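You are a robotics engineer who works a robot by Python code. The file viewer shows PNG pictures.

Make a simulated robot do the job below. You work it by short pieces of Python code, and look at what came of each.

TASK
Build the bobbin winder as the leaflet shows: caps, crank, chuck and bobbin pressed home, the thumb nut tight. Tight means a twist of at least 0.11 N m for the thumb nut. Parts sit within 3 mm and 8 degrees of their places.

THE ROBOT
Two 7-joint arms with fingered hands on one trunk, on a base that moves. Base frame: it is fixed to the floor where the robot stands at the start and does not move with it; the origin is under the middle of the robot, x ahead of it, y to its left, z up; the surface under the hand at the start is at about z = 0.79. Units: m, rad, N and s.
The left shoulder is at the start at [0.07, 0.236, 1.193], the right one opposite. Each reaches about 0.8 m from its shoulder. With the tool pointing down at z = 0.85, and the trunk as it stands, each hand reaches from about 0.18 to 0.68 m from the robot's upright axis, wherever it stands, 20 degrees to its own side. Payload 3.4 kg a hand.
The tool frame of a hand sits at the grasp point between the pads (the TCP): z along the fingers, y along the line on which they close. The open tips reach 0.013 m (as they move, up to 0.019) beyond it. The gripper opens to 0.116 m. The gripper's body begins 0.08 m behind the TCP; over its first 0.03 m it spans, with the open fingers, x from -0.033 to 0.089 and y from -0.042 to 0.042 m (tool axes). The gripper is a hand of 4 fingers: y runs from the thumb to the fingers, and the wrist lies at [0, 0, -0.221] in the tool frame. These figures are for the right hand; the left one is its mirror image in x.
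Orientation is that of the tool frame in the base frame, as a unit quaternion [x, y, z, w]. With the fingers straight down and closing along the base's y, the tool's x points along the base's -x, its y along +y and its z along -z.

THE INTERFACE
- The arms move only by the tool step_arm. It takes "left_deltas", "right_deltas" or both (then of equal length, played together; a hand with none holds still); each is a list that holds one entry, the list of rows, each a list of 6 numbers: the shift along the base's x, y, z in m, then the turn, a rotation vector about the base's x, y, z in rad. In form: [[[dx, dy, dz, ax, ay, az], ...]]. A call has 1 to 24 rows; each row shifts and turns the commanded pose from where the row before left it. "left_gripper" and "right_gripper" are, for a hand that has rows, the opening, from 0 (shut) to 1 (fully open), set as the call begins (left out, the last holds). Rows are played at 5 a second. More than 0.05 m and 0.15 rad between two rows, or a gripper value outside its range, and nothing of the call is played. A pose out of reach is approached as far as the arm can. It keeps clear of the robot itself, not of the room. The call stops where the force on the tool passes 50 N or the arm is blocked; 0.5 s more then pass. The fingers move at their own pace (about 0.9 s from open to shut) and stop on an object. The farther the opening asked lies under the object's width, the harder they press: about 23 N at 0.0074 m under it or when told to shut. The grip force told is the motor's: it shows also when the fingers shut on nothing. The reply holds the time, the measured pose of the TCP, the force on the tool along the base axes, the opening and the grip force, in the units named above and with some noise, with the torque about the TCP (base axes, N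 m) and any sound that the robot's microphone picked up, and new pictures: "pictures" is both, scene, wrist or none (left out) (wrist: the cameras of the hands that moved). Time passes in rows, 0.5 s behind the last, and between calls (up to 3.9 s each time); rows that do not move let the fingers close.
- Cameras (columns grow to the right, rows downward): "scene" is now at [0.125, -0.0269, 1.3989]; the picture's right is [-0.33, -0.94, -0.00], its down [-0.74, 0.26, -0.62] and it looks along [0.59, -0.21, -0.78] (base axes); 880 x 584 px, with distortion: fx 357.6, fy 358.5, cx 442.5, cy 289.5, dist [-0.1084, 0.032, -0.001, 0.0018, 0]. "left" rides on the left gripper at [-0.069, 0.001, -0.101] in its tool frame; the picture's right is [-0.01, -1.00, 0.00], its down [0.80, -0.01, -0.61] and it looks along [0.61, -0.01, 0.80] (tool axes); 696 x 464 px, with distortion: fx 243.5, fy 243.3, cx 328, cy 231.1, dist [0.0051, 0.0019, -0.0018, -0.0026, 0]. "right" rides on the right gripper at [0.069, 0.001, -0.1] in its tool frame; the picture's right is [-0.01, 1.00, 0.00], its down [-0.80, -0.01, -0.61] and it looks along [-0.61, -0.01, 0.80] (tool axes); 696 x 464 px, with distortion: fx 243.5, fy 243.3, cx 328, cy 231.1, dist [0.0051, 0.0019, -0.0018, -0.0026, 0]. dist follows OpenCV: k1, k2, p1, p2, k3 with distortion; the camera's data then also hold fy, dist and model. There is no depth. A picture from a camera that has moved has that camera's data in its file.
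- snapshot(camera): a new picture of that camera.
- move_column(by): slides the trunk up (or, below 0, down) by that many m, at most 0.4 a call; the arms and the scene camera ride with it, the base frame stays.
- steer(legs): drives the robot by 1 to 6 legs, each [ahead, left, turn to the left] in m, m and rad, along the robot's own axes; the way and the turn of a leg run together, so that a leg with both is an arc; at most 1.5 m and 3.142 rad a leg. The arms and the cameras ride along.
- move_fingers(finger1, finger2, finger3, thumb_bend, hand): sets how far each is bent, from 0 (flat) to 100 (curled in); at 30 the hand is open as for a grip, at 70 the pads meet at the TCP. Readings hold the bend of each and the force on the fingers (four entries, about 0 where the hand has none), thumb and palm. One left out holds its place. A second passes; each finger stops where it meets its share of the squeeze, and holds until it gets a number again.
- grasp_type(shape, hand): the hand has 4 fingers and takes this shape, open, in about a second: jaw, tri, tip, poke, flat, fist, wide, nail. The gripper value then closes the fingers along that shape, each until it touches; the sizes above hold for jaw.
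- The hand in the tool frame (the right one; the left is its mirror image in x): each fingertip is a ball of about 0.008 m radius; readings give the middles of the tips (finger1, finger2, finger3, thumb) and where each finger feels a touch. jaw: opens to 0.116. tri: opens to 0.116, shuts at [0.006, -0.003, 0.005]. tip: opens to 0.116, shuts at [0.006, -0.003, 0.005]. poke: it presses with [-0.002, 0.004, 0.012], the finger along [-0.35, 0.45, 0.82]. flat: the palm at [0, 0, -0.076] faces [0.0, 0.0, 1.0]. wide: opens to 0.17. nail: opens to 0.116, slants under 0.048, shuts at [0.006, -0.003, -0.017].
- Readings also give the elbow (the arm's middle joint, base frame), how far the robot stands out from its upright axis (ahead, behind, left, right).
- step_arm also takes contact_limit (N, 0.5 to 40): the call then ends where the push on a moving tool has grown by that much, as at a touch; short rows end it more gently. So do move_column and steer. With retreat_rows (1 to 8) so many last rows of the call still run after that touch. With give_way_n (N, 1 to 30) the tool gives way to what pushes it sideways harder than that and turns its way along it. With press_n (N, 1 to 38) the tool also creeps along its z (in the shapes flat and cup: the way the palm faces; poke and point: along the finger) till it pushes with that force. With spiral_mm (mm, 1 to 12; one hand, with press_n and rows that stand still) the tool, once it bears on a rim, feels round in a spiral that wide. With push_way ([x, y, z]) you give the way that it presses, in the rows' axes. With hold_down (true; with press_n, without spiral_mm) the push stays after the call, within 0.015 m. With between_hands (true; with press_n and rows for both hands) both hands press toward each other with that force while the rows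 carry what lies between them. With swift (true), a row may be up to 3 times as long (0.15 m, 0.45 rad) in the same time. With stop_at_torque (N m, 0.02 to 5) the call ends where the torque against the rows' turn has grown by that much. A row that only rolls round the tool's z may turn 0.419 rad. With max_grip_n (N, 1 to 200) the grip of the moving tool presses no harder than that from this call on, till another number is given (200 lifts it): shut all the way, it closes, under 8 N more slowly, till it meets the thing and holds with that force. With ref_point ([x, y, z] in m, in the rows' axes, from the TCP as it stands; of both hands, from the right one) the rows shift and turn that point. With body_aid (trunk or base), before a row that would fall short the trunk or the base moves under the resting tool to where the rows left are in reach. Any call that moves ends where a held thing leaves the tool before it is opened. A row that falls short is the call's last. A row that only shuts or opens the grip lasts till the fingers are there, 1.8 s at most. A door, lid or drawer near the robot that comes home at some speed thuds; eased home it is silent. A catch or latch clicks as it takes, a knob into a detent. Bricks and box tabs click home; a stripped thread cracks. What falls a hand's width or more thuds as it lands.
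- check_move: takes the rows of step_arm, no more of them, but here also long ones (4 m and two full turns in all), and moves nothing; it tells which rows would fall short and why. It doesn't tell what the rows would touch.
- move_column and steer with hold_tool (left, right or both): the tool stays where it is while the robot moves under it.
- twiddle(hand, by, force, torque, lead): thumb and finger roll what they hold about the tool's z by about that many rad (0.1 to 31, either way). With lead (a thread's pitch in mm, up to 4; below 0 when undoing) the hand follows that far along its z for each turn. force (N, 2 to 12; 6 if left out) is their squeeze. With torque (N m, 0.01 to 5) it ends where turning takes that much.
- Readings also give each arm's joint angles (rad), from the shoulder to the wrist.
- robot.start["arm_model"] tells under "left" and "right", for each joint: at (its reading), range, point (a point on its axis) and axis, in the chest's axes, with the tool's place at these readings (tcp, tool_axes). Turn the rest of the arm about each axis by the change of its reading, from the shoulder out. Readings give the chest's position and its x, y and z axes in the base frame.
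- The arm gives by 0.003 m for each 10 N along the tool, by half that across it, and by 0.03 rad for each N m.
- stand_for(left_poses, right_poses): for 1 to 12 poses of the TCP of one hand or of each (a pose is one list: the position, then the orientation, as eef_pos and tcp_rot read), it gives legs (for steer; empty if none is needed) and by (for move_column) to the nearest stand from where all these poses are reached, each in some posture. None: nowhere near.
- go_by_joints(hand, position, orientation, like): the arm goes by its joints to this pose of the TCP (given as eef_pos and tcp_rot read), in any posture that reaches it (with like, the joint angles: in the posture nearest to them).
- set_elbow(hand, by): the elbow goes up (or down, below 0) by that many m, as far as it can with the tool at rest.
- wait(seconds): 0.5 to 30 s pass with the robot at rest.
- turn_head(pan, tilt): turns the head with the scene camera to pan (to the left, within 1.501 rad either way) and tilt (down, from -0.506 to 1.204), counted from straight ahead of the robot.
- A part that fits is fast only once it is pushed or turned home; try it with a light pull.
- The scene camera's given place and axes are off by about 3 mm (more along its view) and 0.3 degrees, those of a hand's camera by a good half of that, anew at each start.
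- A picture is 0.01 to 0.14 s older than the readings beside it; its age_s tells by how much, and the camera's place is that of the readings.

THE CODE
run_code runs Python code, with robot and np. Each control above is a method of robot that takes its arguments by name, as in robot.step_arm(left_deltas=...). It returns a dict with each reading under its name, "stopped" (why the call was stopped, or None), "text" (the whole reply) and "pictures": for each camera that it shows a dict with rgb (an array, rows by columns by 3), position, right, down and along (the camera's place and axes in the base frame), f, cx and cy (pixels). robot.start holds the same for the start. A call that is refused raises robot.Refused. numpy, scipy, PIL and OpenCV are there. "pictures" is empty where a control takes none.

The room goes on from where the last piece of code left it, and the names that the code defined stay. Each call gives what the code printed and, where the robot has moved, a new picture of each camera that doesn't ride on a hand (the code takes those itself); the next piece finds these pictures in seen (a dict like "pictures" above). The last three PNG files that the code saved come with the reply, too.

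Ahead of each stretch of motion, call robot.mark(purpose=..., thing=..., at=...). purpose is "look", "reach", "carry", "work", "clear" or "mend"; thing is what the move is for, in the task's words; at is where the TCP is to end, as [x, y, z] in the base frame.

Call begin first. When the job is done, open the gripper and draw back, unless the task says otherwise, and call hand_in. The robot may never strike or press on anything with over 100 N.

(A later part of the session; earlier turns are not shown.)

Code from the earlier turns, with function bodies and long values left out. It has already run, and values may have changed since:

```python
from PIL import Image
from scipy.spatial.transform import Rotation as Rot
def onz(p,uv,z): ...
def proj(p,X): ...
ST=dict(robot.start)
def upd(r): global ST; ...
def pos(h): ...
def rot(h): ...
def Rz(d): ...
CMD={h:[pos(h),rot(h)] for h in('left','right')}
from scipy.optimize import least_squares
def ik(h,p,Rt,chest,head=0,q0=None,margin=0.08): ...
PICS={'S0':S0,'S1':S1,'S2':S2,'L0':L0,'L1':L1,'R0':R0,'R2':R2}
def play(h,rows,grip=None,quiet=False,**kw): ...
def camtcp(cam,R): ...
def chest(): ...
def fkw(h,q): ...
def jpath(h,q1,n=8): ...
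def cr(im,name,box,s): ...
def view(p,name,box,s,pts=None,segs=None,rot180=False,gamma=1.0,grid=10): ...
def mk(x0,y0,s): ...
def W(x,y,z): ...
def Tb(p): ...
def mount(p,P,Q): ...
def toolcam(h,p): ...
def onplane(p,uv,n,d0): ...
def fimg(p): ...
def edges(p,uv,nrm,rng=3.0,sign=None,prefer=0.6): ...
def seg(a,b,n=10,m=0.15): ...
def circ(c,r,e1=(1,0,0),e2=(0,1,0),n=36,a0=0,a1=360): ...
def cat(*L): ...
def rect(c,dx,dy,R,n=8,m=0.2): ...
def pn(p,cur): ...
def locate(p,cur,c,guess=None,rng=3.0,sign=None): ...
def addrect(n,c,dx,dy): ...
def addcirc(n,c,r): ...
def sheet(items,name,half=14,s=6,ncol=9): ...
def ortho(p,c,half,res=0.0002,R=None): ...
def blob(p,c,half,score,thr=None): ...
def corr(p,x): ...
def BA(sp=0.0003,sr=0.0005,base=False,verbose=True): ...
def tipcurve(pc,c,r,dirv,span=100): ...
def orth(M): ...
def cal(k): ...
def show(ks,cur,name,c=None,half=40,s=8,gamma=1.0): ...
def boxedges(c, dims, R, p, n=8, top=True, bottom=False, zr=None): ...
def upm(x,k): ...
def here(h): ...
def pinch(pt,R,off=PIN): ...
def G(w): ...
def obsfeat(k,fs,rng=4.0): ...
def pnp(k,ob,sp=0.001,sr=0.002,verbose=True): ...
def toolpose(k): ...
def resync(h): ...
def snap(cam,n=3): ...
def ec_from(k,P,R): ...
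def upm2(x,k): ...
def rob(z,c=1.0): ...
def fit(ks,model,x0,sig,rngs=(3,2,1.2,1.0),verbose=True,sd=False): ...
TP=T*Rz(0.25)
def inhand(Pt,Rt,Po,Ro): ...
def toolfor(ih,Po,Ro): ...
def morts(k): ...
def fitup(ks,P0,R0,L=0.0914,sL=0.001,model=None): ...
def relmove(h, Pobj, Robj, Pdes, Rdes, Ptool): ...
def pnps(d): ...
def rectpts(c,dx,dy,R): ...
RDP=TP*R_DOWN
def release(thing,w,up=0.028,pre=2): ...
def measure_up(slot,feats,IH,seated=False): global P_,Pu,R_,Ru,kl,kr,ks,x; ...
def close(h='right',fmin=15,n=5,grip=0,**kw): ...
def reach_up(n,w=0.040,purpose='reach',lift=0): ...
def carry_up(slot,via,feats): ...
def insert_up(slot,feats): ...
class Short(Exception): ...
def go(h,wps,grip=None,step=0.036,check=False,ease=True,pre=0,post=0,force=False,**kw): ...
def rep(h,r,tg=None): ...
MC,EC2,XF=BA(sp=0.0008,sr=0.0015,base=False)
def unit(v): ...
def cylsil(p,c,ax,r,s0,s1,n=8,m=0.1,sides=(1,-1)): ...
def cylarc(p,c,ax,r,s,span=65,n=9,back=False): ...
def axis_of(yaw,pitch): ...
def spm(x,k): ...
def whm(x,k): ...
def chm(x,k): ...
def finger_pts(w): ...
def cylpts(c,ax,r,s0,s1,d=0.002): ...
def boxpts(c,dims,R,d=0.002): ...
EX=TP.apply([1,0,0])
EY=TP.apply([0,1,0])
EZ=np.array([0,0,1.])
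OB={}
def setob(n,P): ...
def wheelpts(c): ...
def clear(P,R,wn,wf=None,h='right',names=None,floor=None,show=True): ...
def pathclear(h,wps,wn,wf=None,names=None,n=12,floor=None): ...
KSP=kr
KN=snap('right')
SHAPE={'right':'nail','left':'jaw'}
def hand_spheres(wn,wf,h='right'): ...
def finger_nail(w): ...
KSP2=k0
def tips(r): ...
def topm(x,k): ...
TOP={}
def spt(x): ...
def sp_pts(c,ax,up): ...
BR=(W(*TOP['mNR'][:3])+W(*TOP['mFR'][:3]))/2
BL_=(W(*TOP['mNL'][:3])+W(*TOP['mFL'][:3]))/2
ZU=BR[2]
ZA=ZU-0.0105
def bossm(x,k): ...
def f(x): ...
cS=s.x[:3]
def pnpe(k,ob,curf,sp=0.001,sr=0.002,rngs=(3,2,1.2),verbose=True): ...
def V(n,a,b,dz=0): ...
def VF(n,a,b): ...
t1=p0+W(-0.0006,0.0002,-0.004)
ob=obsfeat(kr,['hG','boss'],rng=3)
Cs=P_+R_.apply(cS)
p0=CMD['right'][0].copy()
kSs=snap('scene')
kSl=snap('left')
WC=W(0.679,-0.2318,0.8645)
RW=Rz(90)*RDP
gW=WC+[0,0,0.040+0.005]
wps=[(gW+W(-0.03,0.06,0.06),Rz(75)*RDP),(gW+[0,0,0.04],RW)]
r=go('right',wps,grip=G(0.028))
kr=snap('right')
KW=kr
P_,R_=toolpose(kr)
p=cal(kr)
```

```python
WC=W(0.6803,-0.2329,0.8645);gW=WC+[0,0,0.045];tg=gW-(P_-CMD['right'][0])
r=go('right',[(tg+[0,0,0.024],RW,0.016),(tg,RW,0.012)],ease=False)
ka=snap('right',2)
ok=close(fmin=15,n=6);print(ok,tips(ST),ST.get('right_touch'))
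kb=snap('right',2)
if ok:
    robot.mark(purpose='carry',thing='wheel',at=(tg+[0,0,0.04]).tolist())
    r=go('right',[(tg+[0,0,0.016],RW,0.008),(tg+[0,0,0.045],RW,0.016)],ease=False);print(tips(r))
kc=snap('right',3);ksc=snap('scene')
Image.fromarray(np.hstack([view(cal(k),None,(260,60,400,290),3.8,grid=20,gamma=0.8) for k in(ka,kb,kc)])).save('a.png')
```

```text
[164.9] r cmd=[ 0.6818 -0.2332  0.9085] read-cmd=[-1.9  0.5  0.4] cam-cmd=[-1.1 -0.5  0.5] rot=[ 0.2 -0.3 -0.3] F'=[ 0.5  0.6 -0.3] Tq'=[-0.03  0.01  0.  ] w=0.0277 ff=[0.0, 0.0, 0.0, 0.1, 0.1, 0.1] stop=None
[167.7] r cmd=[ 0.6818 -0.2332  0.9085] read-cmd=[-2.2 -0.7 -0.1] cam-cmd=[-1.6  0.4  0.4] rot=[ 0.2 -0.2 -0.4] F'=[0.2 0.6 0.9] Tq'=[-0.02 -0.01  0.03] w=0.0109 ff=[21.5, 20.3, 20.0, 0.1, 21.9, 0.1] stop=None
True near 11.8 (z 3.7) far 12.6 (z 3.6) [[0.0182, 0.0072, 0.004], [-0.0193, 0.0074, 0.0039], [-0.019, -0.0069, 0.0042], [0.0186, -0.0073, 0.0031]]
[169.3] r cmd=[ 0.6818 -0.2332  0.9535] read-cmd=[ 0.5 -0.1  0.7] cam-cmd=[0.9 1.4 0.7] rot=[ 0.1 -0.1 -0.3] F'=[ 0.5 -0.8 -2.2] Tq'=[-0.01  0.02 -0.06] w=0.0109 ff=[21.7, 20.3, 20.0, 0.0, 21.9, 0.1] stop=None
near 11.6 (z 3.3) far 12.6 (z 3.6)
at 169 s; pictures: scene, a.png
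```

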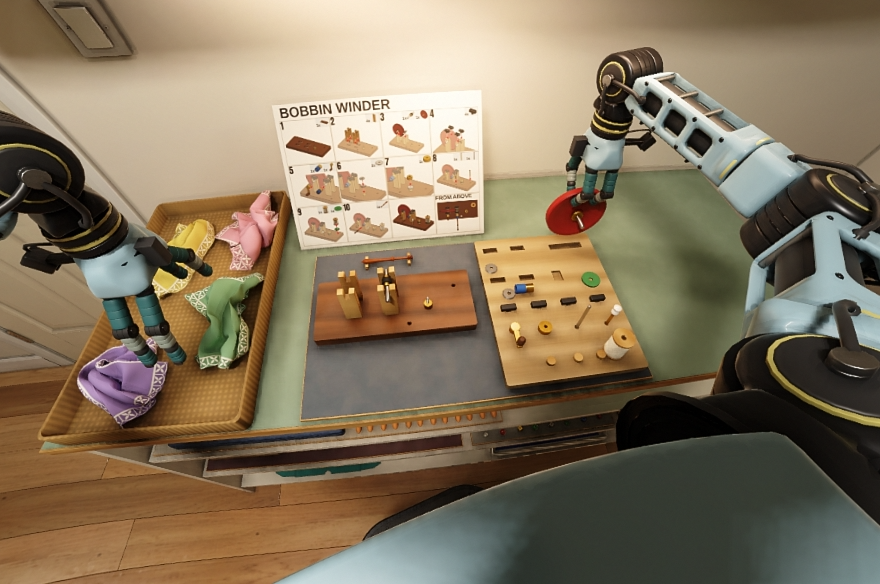

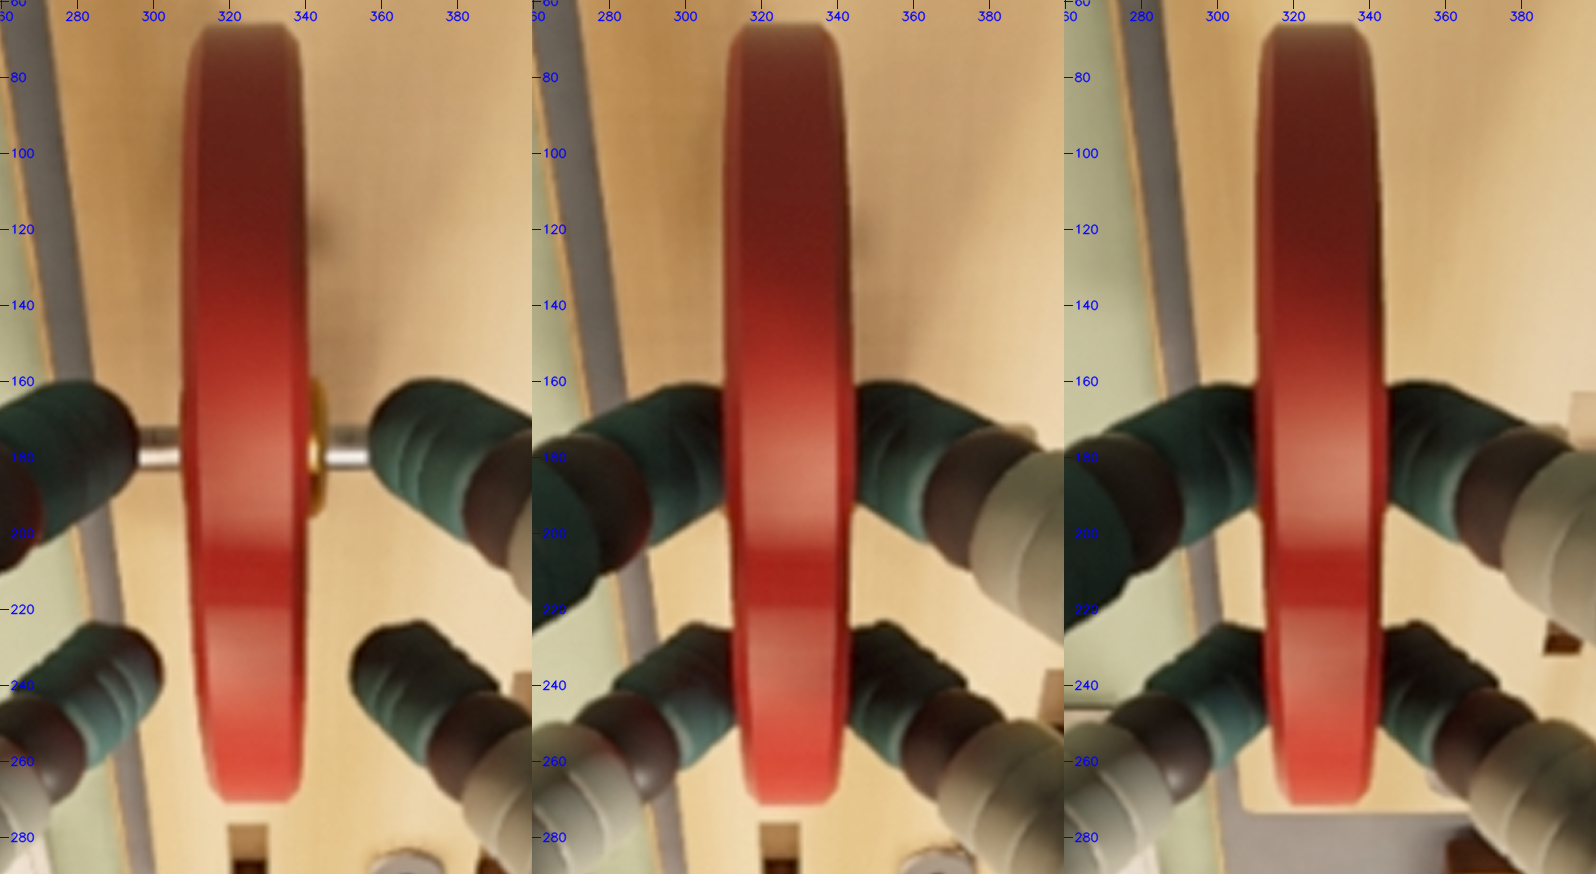

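```python
def wheel_in_hand(k):
    tc=corr(toolcam('right',PICS[k]),MC['R']);img=PICS[k]['rgb'].astype(float)
    def mdl(x):
        c=x[:3];R=Rot.from_euler('xz',x[3:5]);axw=R.apply([0,1,0]);e1=R.apply([0,0,-1]);e2=R.apply([1,0,0]);o=tc['position']-c;o=o-axw*(o@axw);a0=np.arctan2(o@e2,o@e1);da=np.arccos(0.06/np.linalg.norm(o));L=[]
        for s_ in(1,-1):
            t=a0+s_*da;P=c+0.06*(np.cos(t)*e1+np.sin(t)*e2);L.append(seg(P-axw*0.004,P+axw*0.004,6,0))
            for rg in((a0+da*0.1,a0+da*0.75),(a0-da*0.9,a0-da*0.75)): L.append(circ(c+s_*axw*x[5],0.0585,e1,e2,8,*np.degrees(rg)))
        return cat(*L)
    z=np.array([0,0,0.0445,0,0,0.0066]);x0=z.copy();sg=np.array([.002,.001,.002,.015,.01,.0005])
    for rg in(3,2,1.2):
        uv,n=pn(tc,mdl(z));off,st=edges(tc,uv,n,rg);tg=uv+off[:,None]*n
        z=least_squares(lambda x:np.r_[0.5*rob((((proj(tc,mdl(x)[0])-tg)*n).sum(1)/0.35)[st>0]),(x-x0)/sg],z,x_scale=sg).x
    return z,tc,mdl(z)
z,tc,cur=wheel_in_hand(kc);print(z);view(tc,'b.png',(260,50,400,290),4,pts=cur[0][::2],grid=20)
cW=z[:3];OB.pop('wheel')
tp=pinch([BL_[0],BL_[1],ZU+0.021],RW,cW);p0=CMD['right'][0]
wps=[(p0+W(-0.02,0.06,0.04),RW),(tp+W(0.015,-0.14,0.056),RW),(tp+W(0,-0.02,0.052),RW),(tp+[0,0,0.04],RW,0.02),(tp+[0,0,0.012],RW,0.016),(tp,RW,0.008)]
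robot.mark(purpose='carry',thing='wheel',at=tp.tolist())
r=go('right',wps);print(tips(r))
kr,kl,ks=snap('right'),snap('left'),snap('scene')
view(cal(kr),'a.png',(130,0,530,300),3.5,pts=list(XF.values()),grid=20)
Image.fromarray(np.hstack([view(cal(kl),None,(350,230,450,350),7),view(cal(ks),None,(305,220,415,340),7)])).save('b.png')
```

```text
[-0.0004 -0.0001  0.0446  0.0074  0.001   0.0069]
[174.7] r cmd=[0.5696 0.2162 0.965 ] read-cmd=[-0.9  1.3  0.3] cam-cmd=[-0.7  0.9  1.1] rot=[-0.   0.1  0.1] F'=[-0.6  0.4 -0.9] Tq'=[-0.03 -0.01  0.04] w=0.0109 ff=[20.2, 21.8, 21.9, 0.1, 20.2, 0.0] stop=None
near 12.2 (z 4.3) far 12.6 (z 3.6)
at 175 s; pictures: scene, a.png, b.png
```

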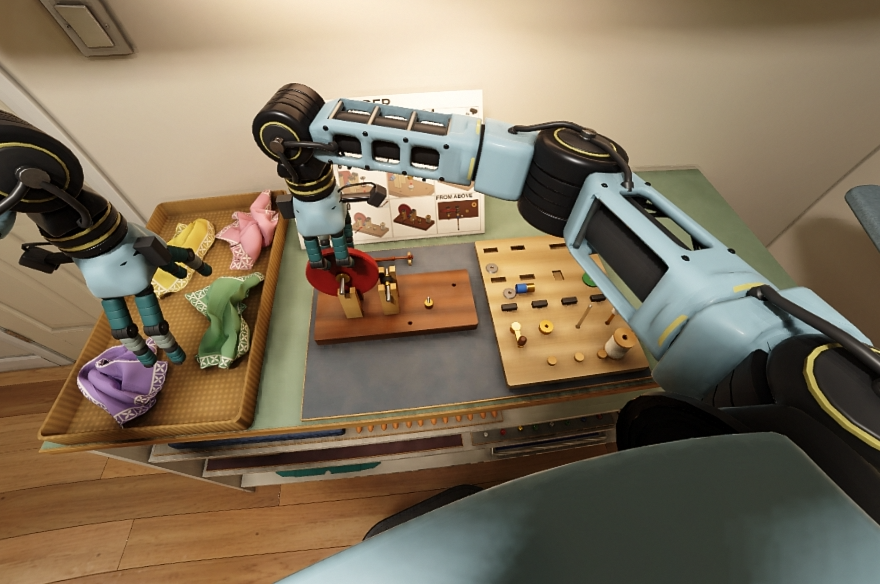

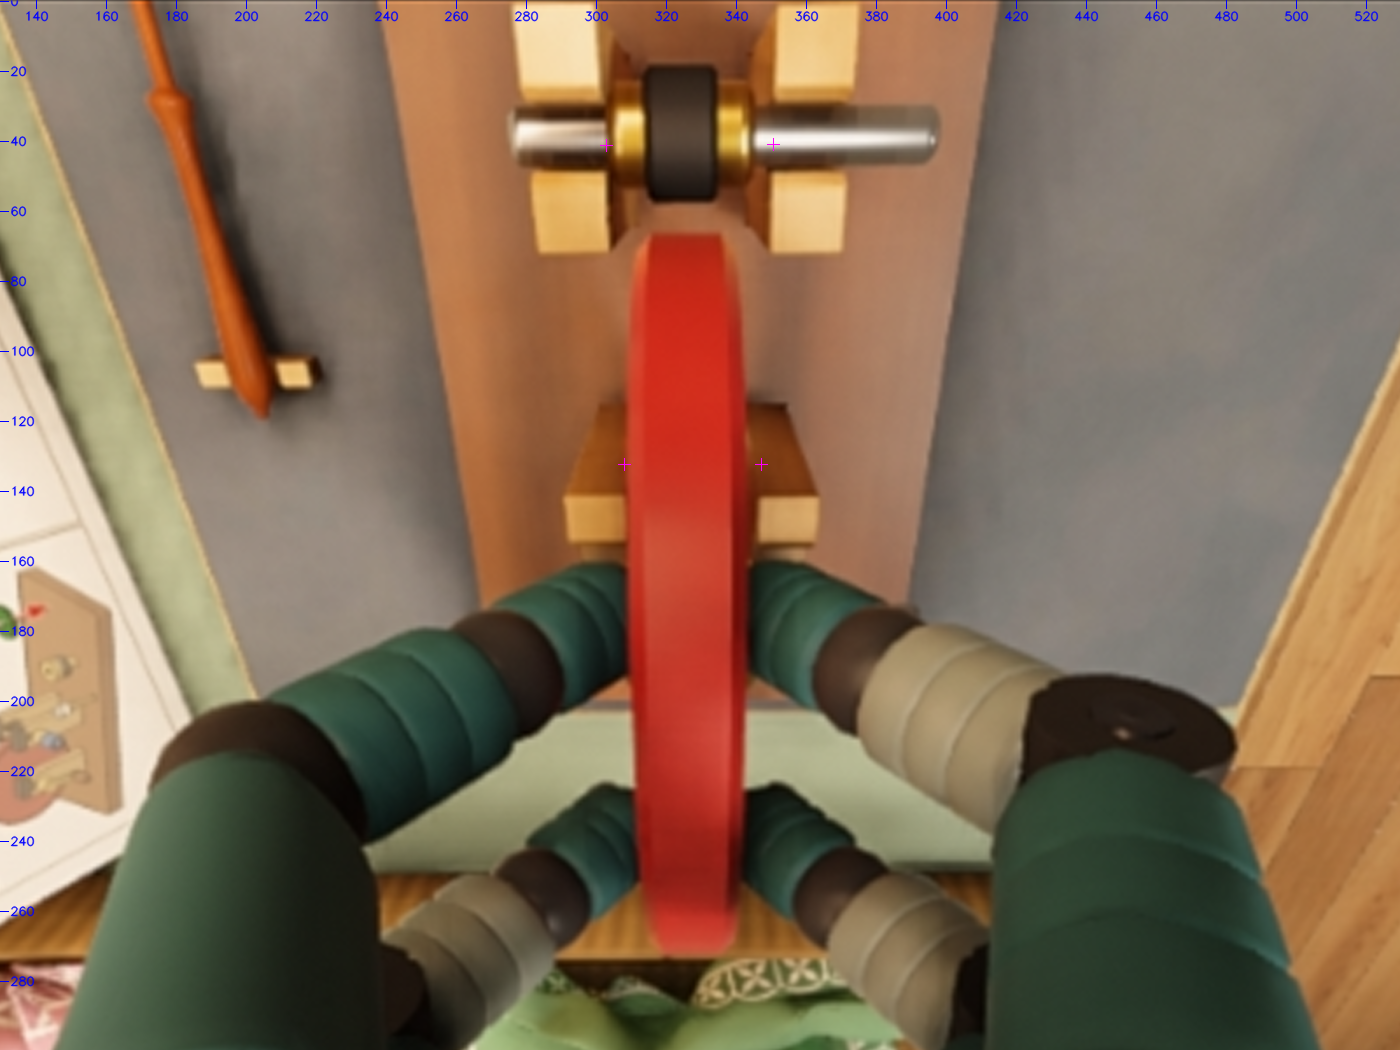

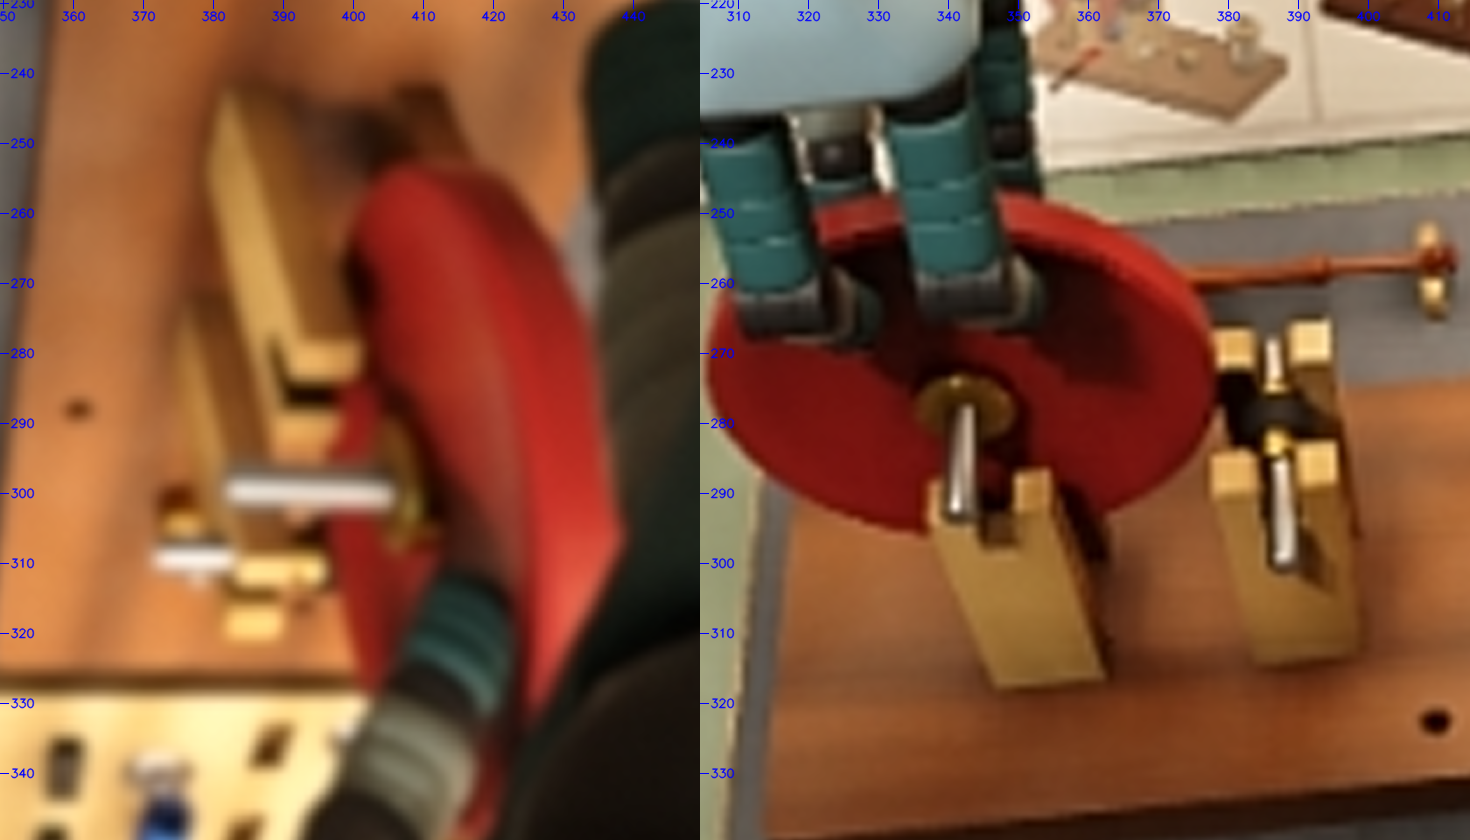

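```python
def prong(n,b,sides=(1,-1),inner=True):
    L=[seg(V(n,1,b),V(n,-1,b),5,0.2)]+[seg(V(n,a,b),V(n,a,b*0.4),4,0.2) for a in sides]
    if inner: L.append(seg(V(n,1,b*0.375),V(n,-1,b*0.375),5,0.2))
    return cat(*L)
cur=pnpe(kr,{},lambda p:cat(prong('mNL',-1,(-1,),False),prong('mFL',-1,(1,),False),prong('mNR',1,inner=False),prong('mFR',1,inner=False),seg(VF('mNL',-1,-1),VF('mNL',0.5,-1),4),seg(VF('mFL',1,-1),VF('mFL',-0.5,-1),4)))
P_,R_=toolpose(kr);z,tc,cw=wheel_in_hand(kr);print(z);Cw=P_+R_.apply(z[:3]);axw=R_.apply(Rot.from_euler('xz',z[3:5]).apply([0,1,0]))
print('hub-BL',Tb(Cw-BL_)*1000,'axis',TP.inv().apply(axw))
pnp(ks,obsfeat(ks,['hS','hG','tNL','tFL','tFR','cap1','cap2']),verbose=False);pnp(kl,obsfeat(kl,['hG']),verbose=False)
rod=lambda k:np.vstack([cylsil(cal(k),Cw,axw,0.004,0.013,0.041)[0],circ(Cw+axw*0.0415,0.003,EY,EZ,10)[0],circ(Cw+axw*0.012,0.011,EY,EZ,20)[0],topm(TOP['mNL'],k)[0]])
show([ks,kl],rod,'b.png',half=22,s=16)
view(cal(kr),'a.png',(260,0,400,180),6,pts=cur[0][::2],grid=20)
```

```text
R91 shift [ 0.63  0.75 -0.43] {} edge res 0.22
[-0.0006 -0.0002  0.0431  0.0008 -0.      0.0069]
hub-BL [ 0.0032  1.8413 22.9426] axis [-1.     -0.0007  0.0014]
at 175 s; pictures: b.png, a.png
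```

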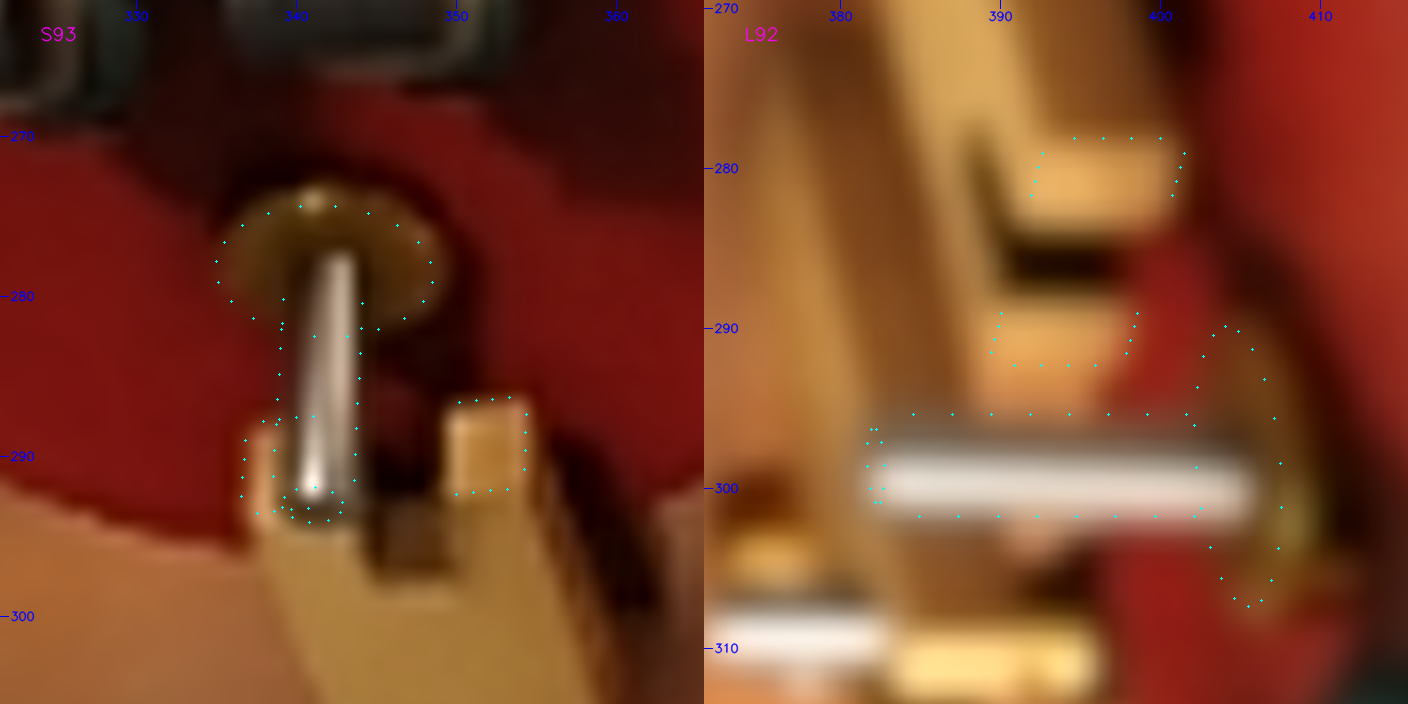

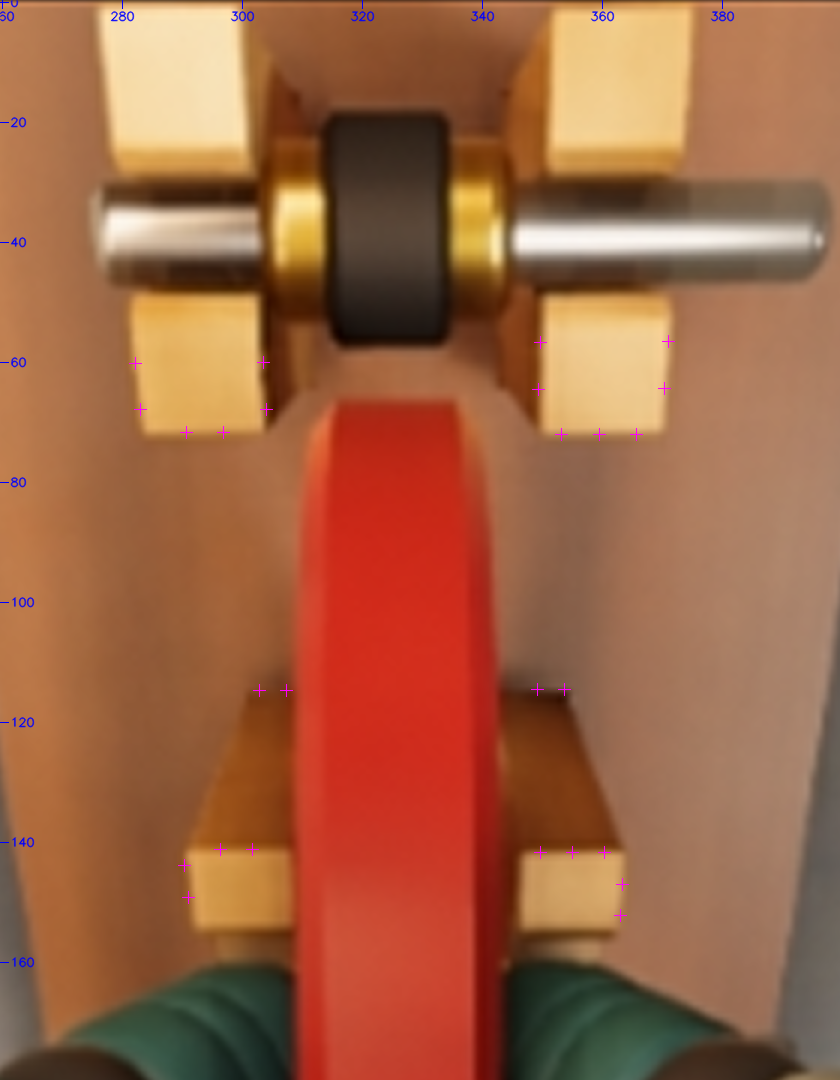

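```python
cW=z[:3];p0=CMD['right'][0].copy();t1=p0+W(-0.0002,-0.0014,-0.008)
robot.mark(purpose='carry',thing='wheel',at=(t1-[0,0,0.0255]).tolist())
r=go('right',[(t1,RW,0.004),(t1-[0,0,0.030],RW,0.003)],ease=False,contact_limit=5);print(tips(r))
kr,kl,ks=snap('right'),snap('left'),snap('scene')
print('hub by readings',Tb(pos('right')+rot('right').apply(cW)-BL_)*1000)
view(cal(kr),'a.png',(230,0,430,200),5,grid=20)
Image.fromarray(np.hstack([view(cal(kl),None,(350,230,450,350),7),view(cal(ks),None,(305,220,415,340),7)])).save('b.png')
```

```text
[178.3] r cmd=[0.5694 0.2148 0.927 ] read-cmd=[-1.3  0.3  4.8] cam-cmd=[-1.3  0.5  4. ] rot=[0.  0.1 0. ] F'=[ 0.  -0.3 -0.2] Tq'=[ 0.01 -0.03  0.01] w=0.011 ff=[20.9, 22.8, 22.9, 0.0, 20.8, 0.0] stop=stopped in row 14 (right hand): the force on the tool changed by as mu
near 12.2 (z 4.3) far 11.7 (z 3.5)
hub by readings [ -1.3494  -0.8276 -10.9946]
at 178 s; pictures: scene, a.png, b.png
```

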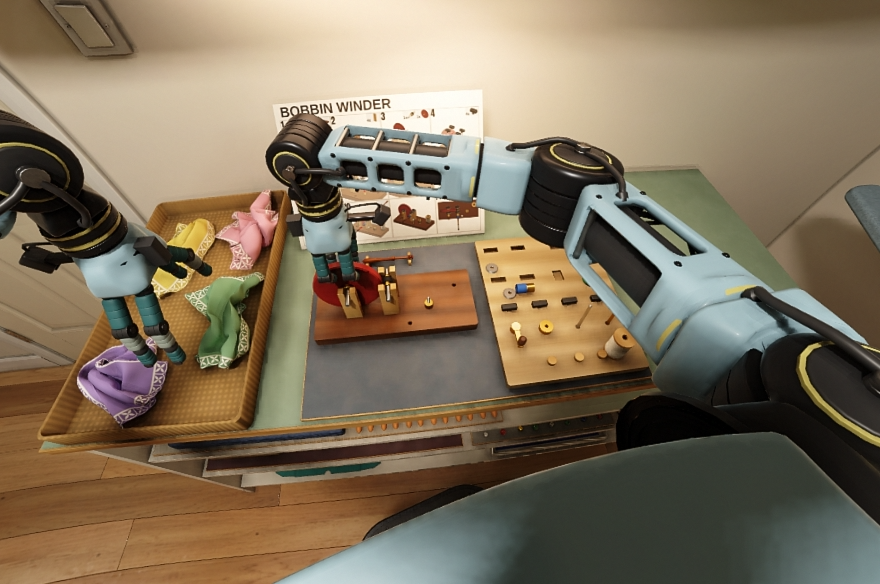

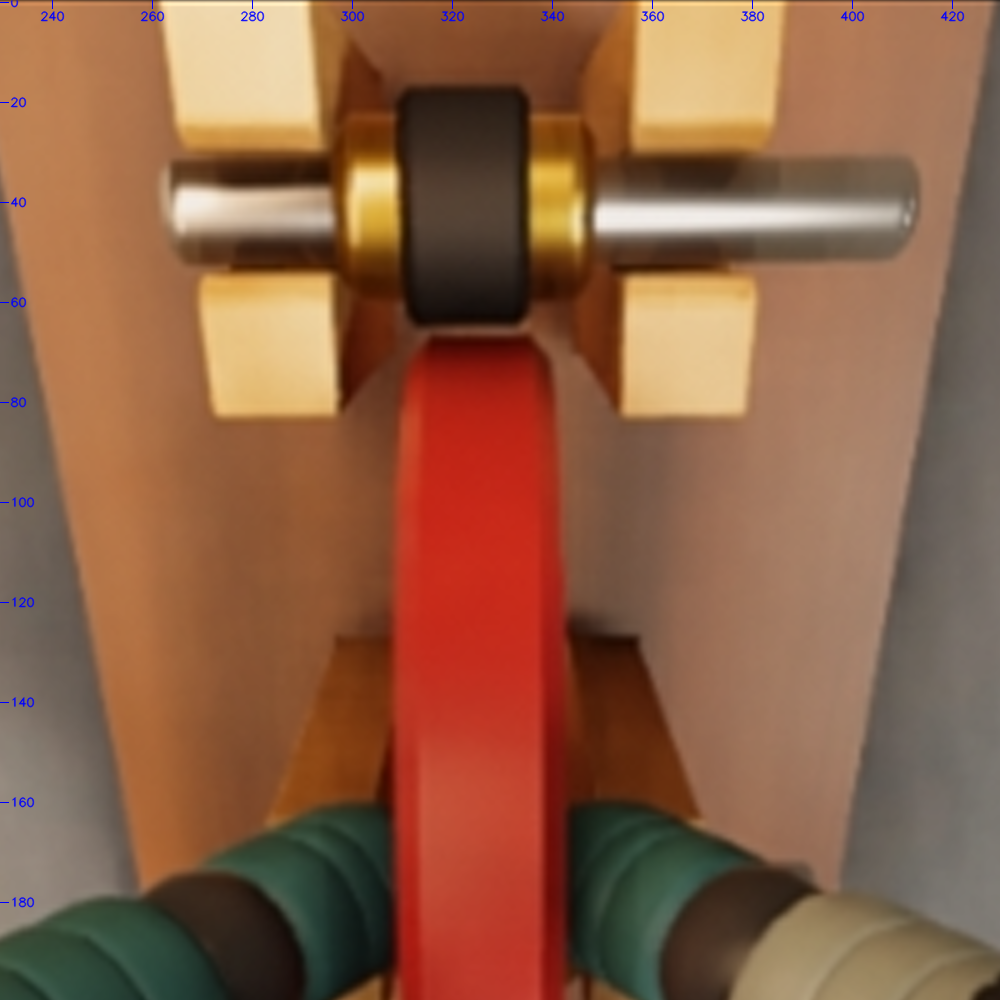

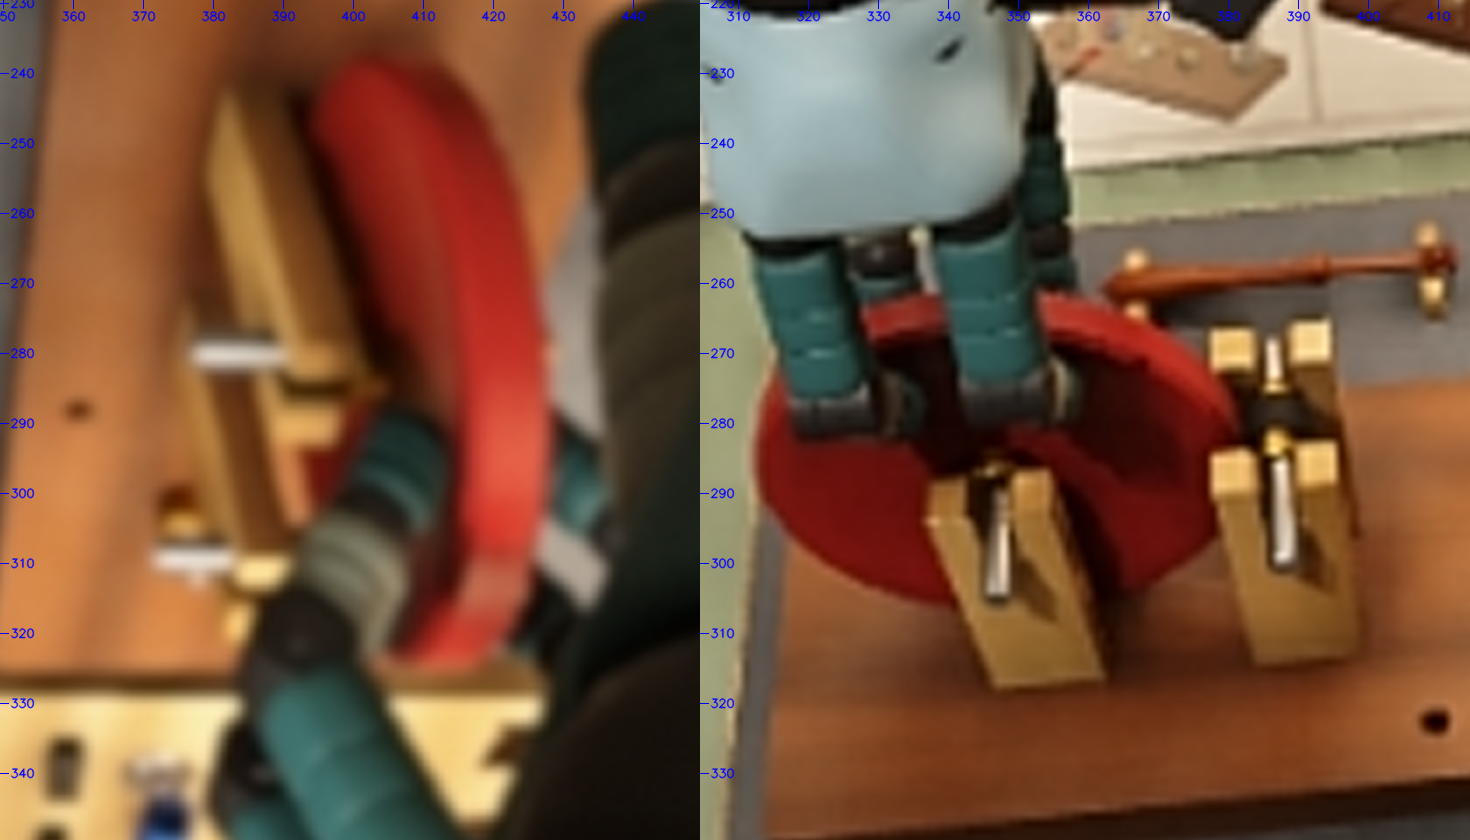

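```python
print(KSP,KSP2,KW,KN)
pnp(KSP2,obsfeat(KSP2,['cap3']),verbose=False)
def crop(k,c,hx,hy,s,gamma=0.55,pts=None):
    p=cal(k);u=proj(p,c)[0];return view(p,None,(int(u[0])-hx,int(u[1])-hy,int(u[0])+hx,int(u[1])+hy),s,gamma=gamma,pts=pts)
a=np.hstack([crop(KW,XF['cap4'],32,28,8),crop(KSP2,XF['cap2']+W(0,-0.008,0),32,28,8),crop('R21',XF['cap1']+W(0,0.005,0),32,28,8)])
b=np.hstack([crop('R73',XF['cap1'],32,28,8),crop('R76',XF['cap1'],32,28,8),crop('S75',XF['cap1'],16,14,16)])
Image.fromarray(np.vstack([a,b])).save('a.png')
```

```text
R47 R56 R86 R54
at 178 s; pictures: a.png
```

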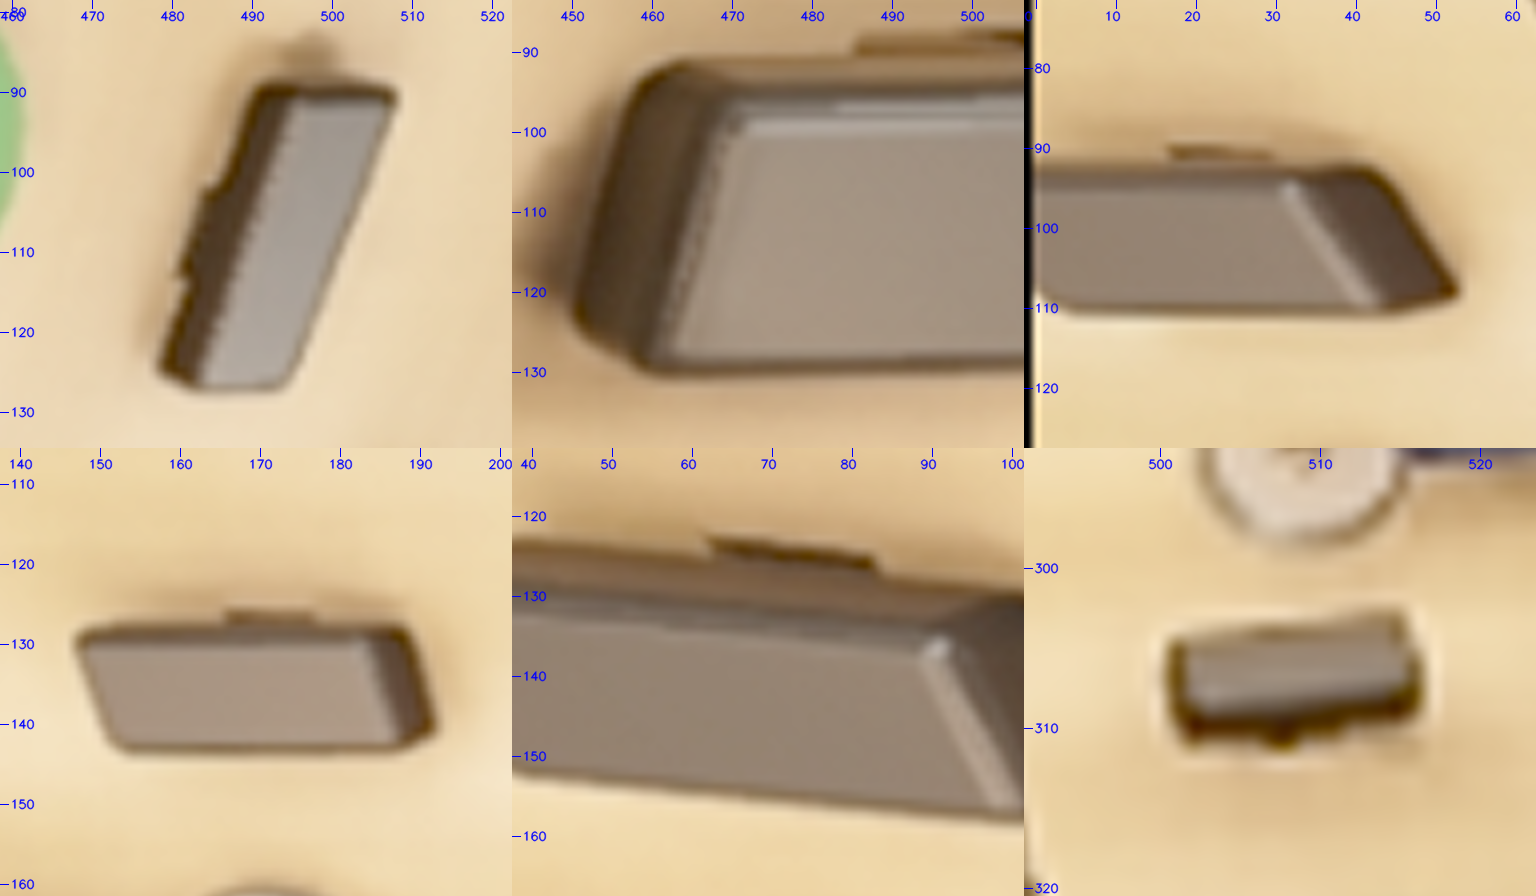

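```python
ks=snap('scene');kl=snap('left');kr=snap('right')
print(ks,kl,kr)
Image.fromarray(PICS[ks]['rgb']).resize((1760,1168),Image.LANCZOS).save('a.png')
Image.fromarray(PICS[kl]['rgb']).resize((1392,928),Image.LANCZOS).save('b.png')
Image.fromarray(PICS[kr]['rgb']).resize((1392,928),Image.LANCZOS).save('c.png')
```

```text
S97 L98 R99
at 178 s; pictures: a.png, b.png, c.png
```

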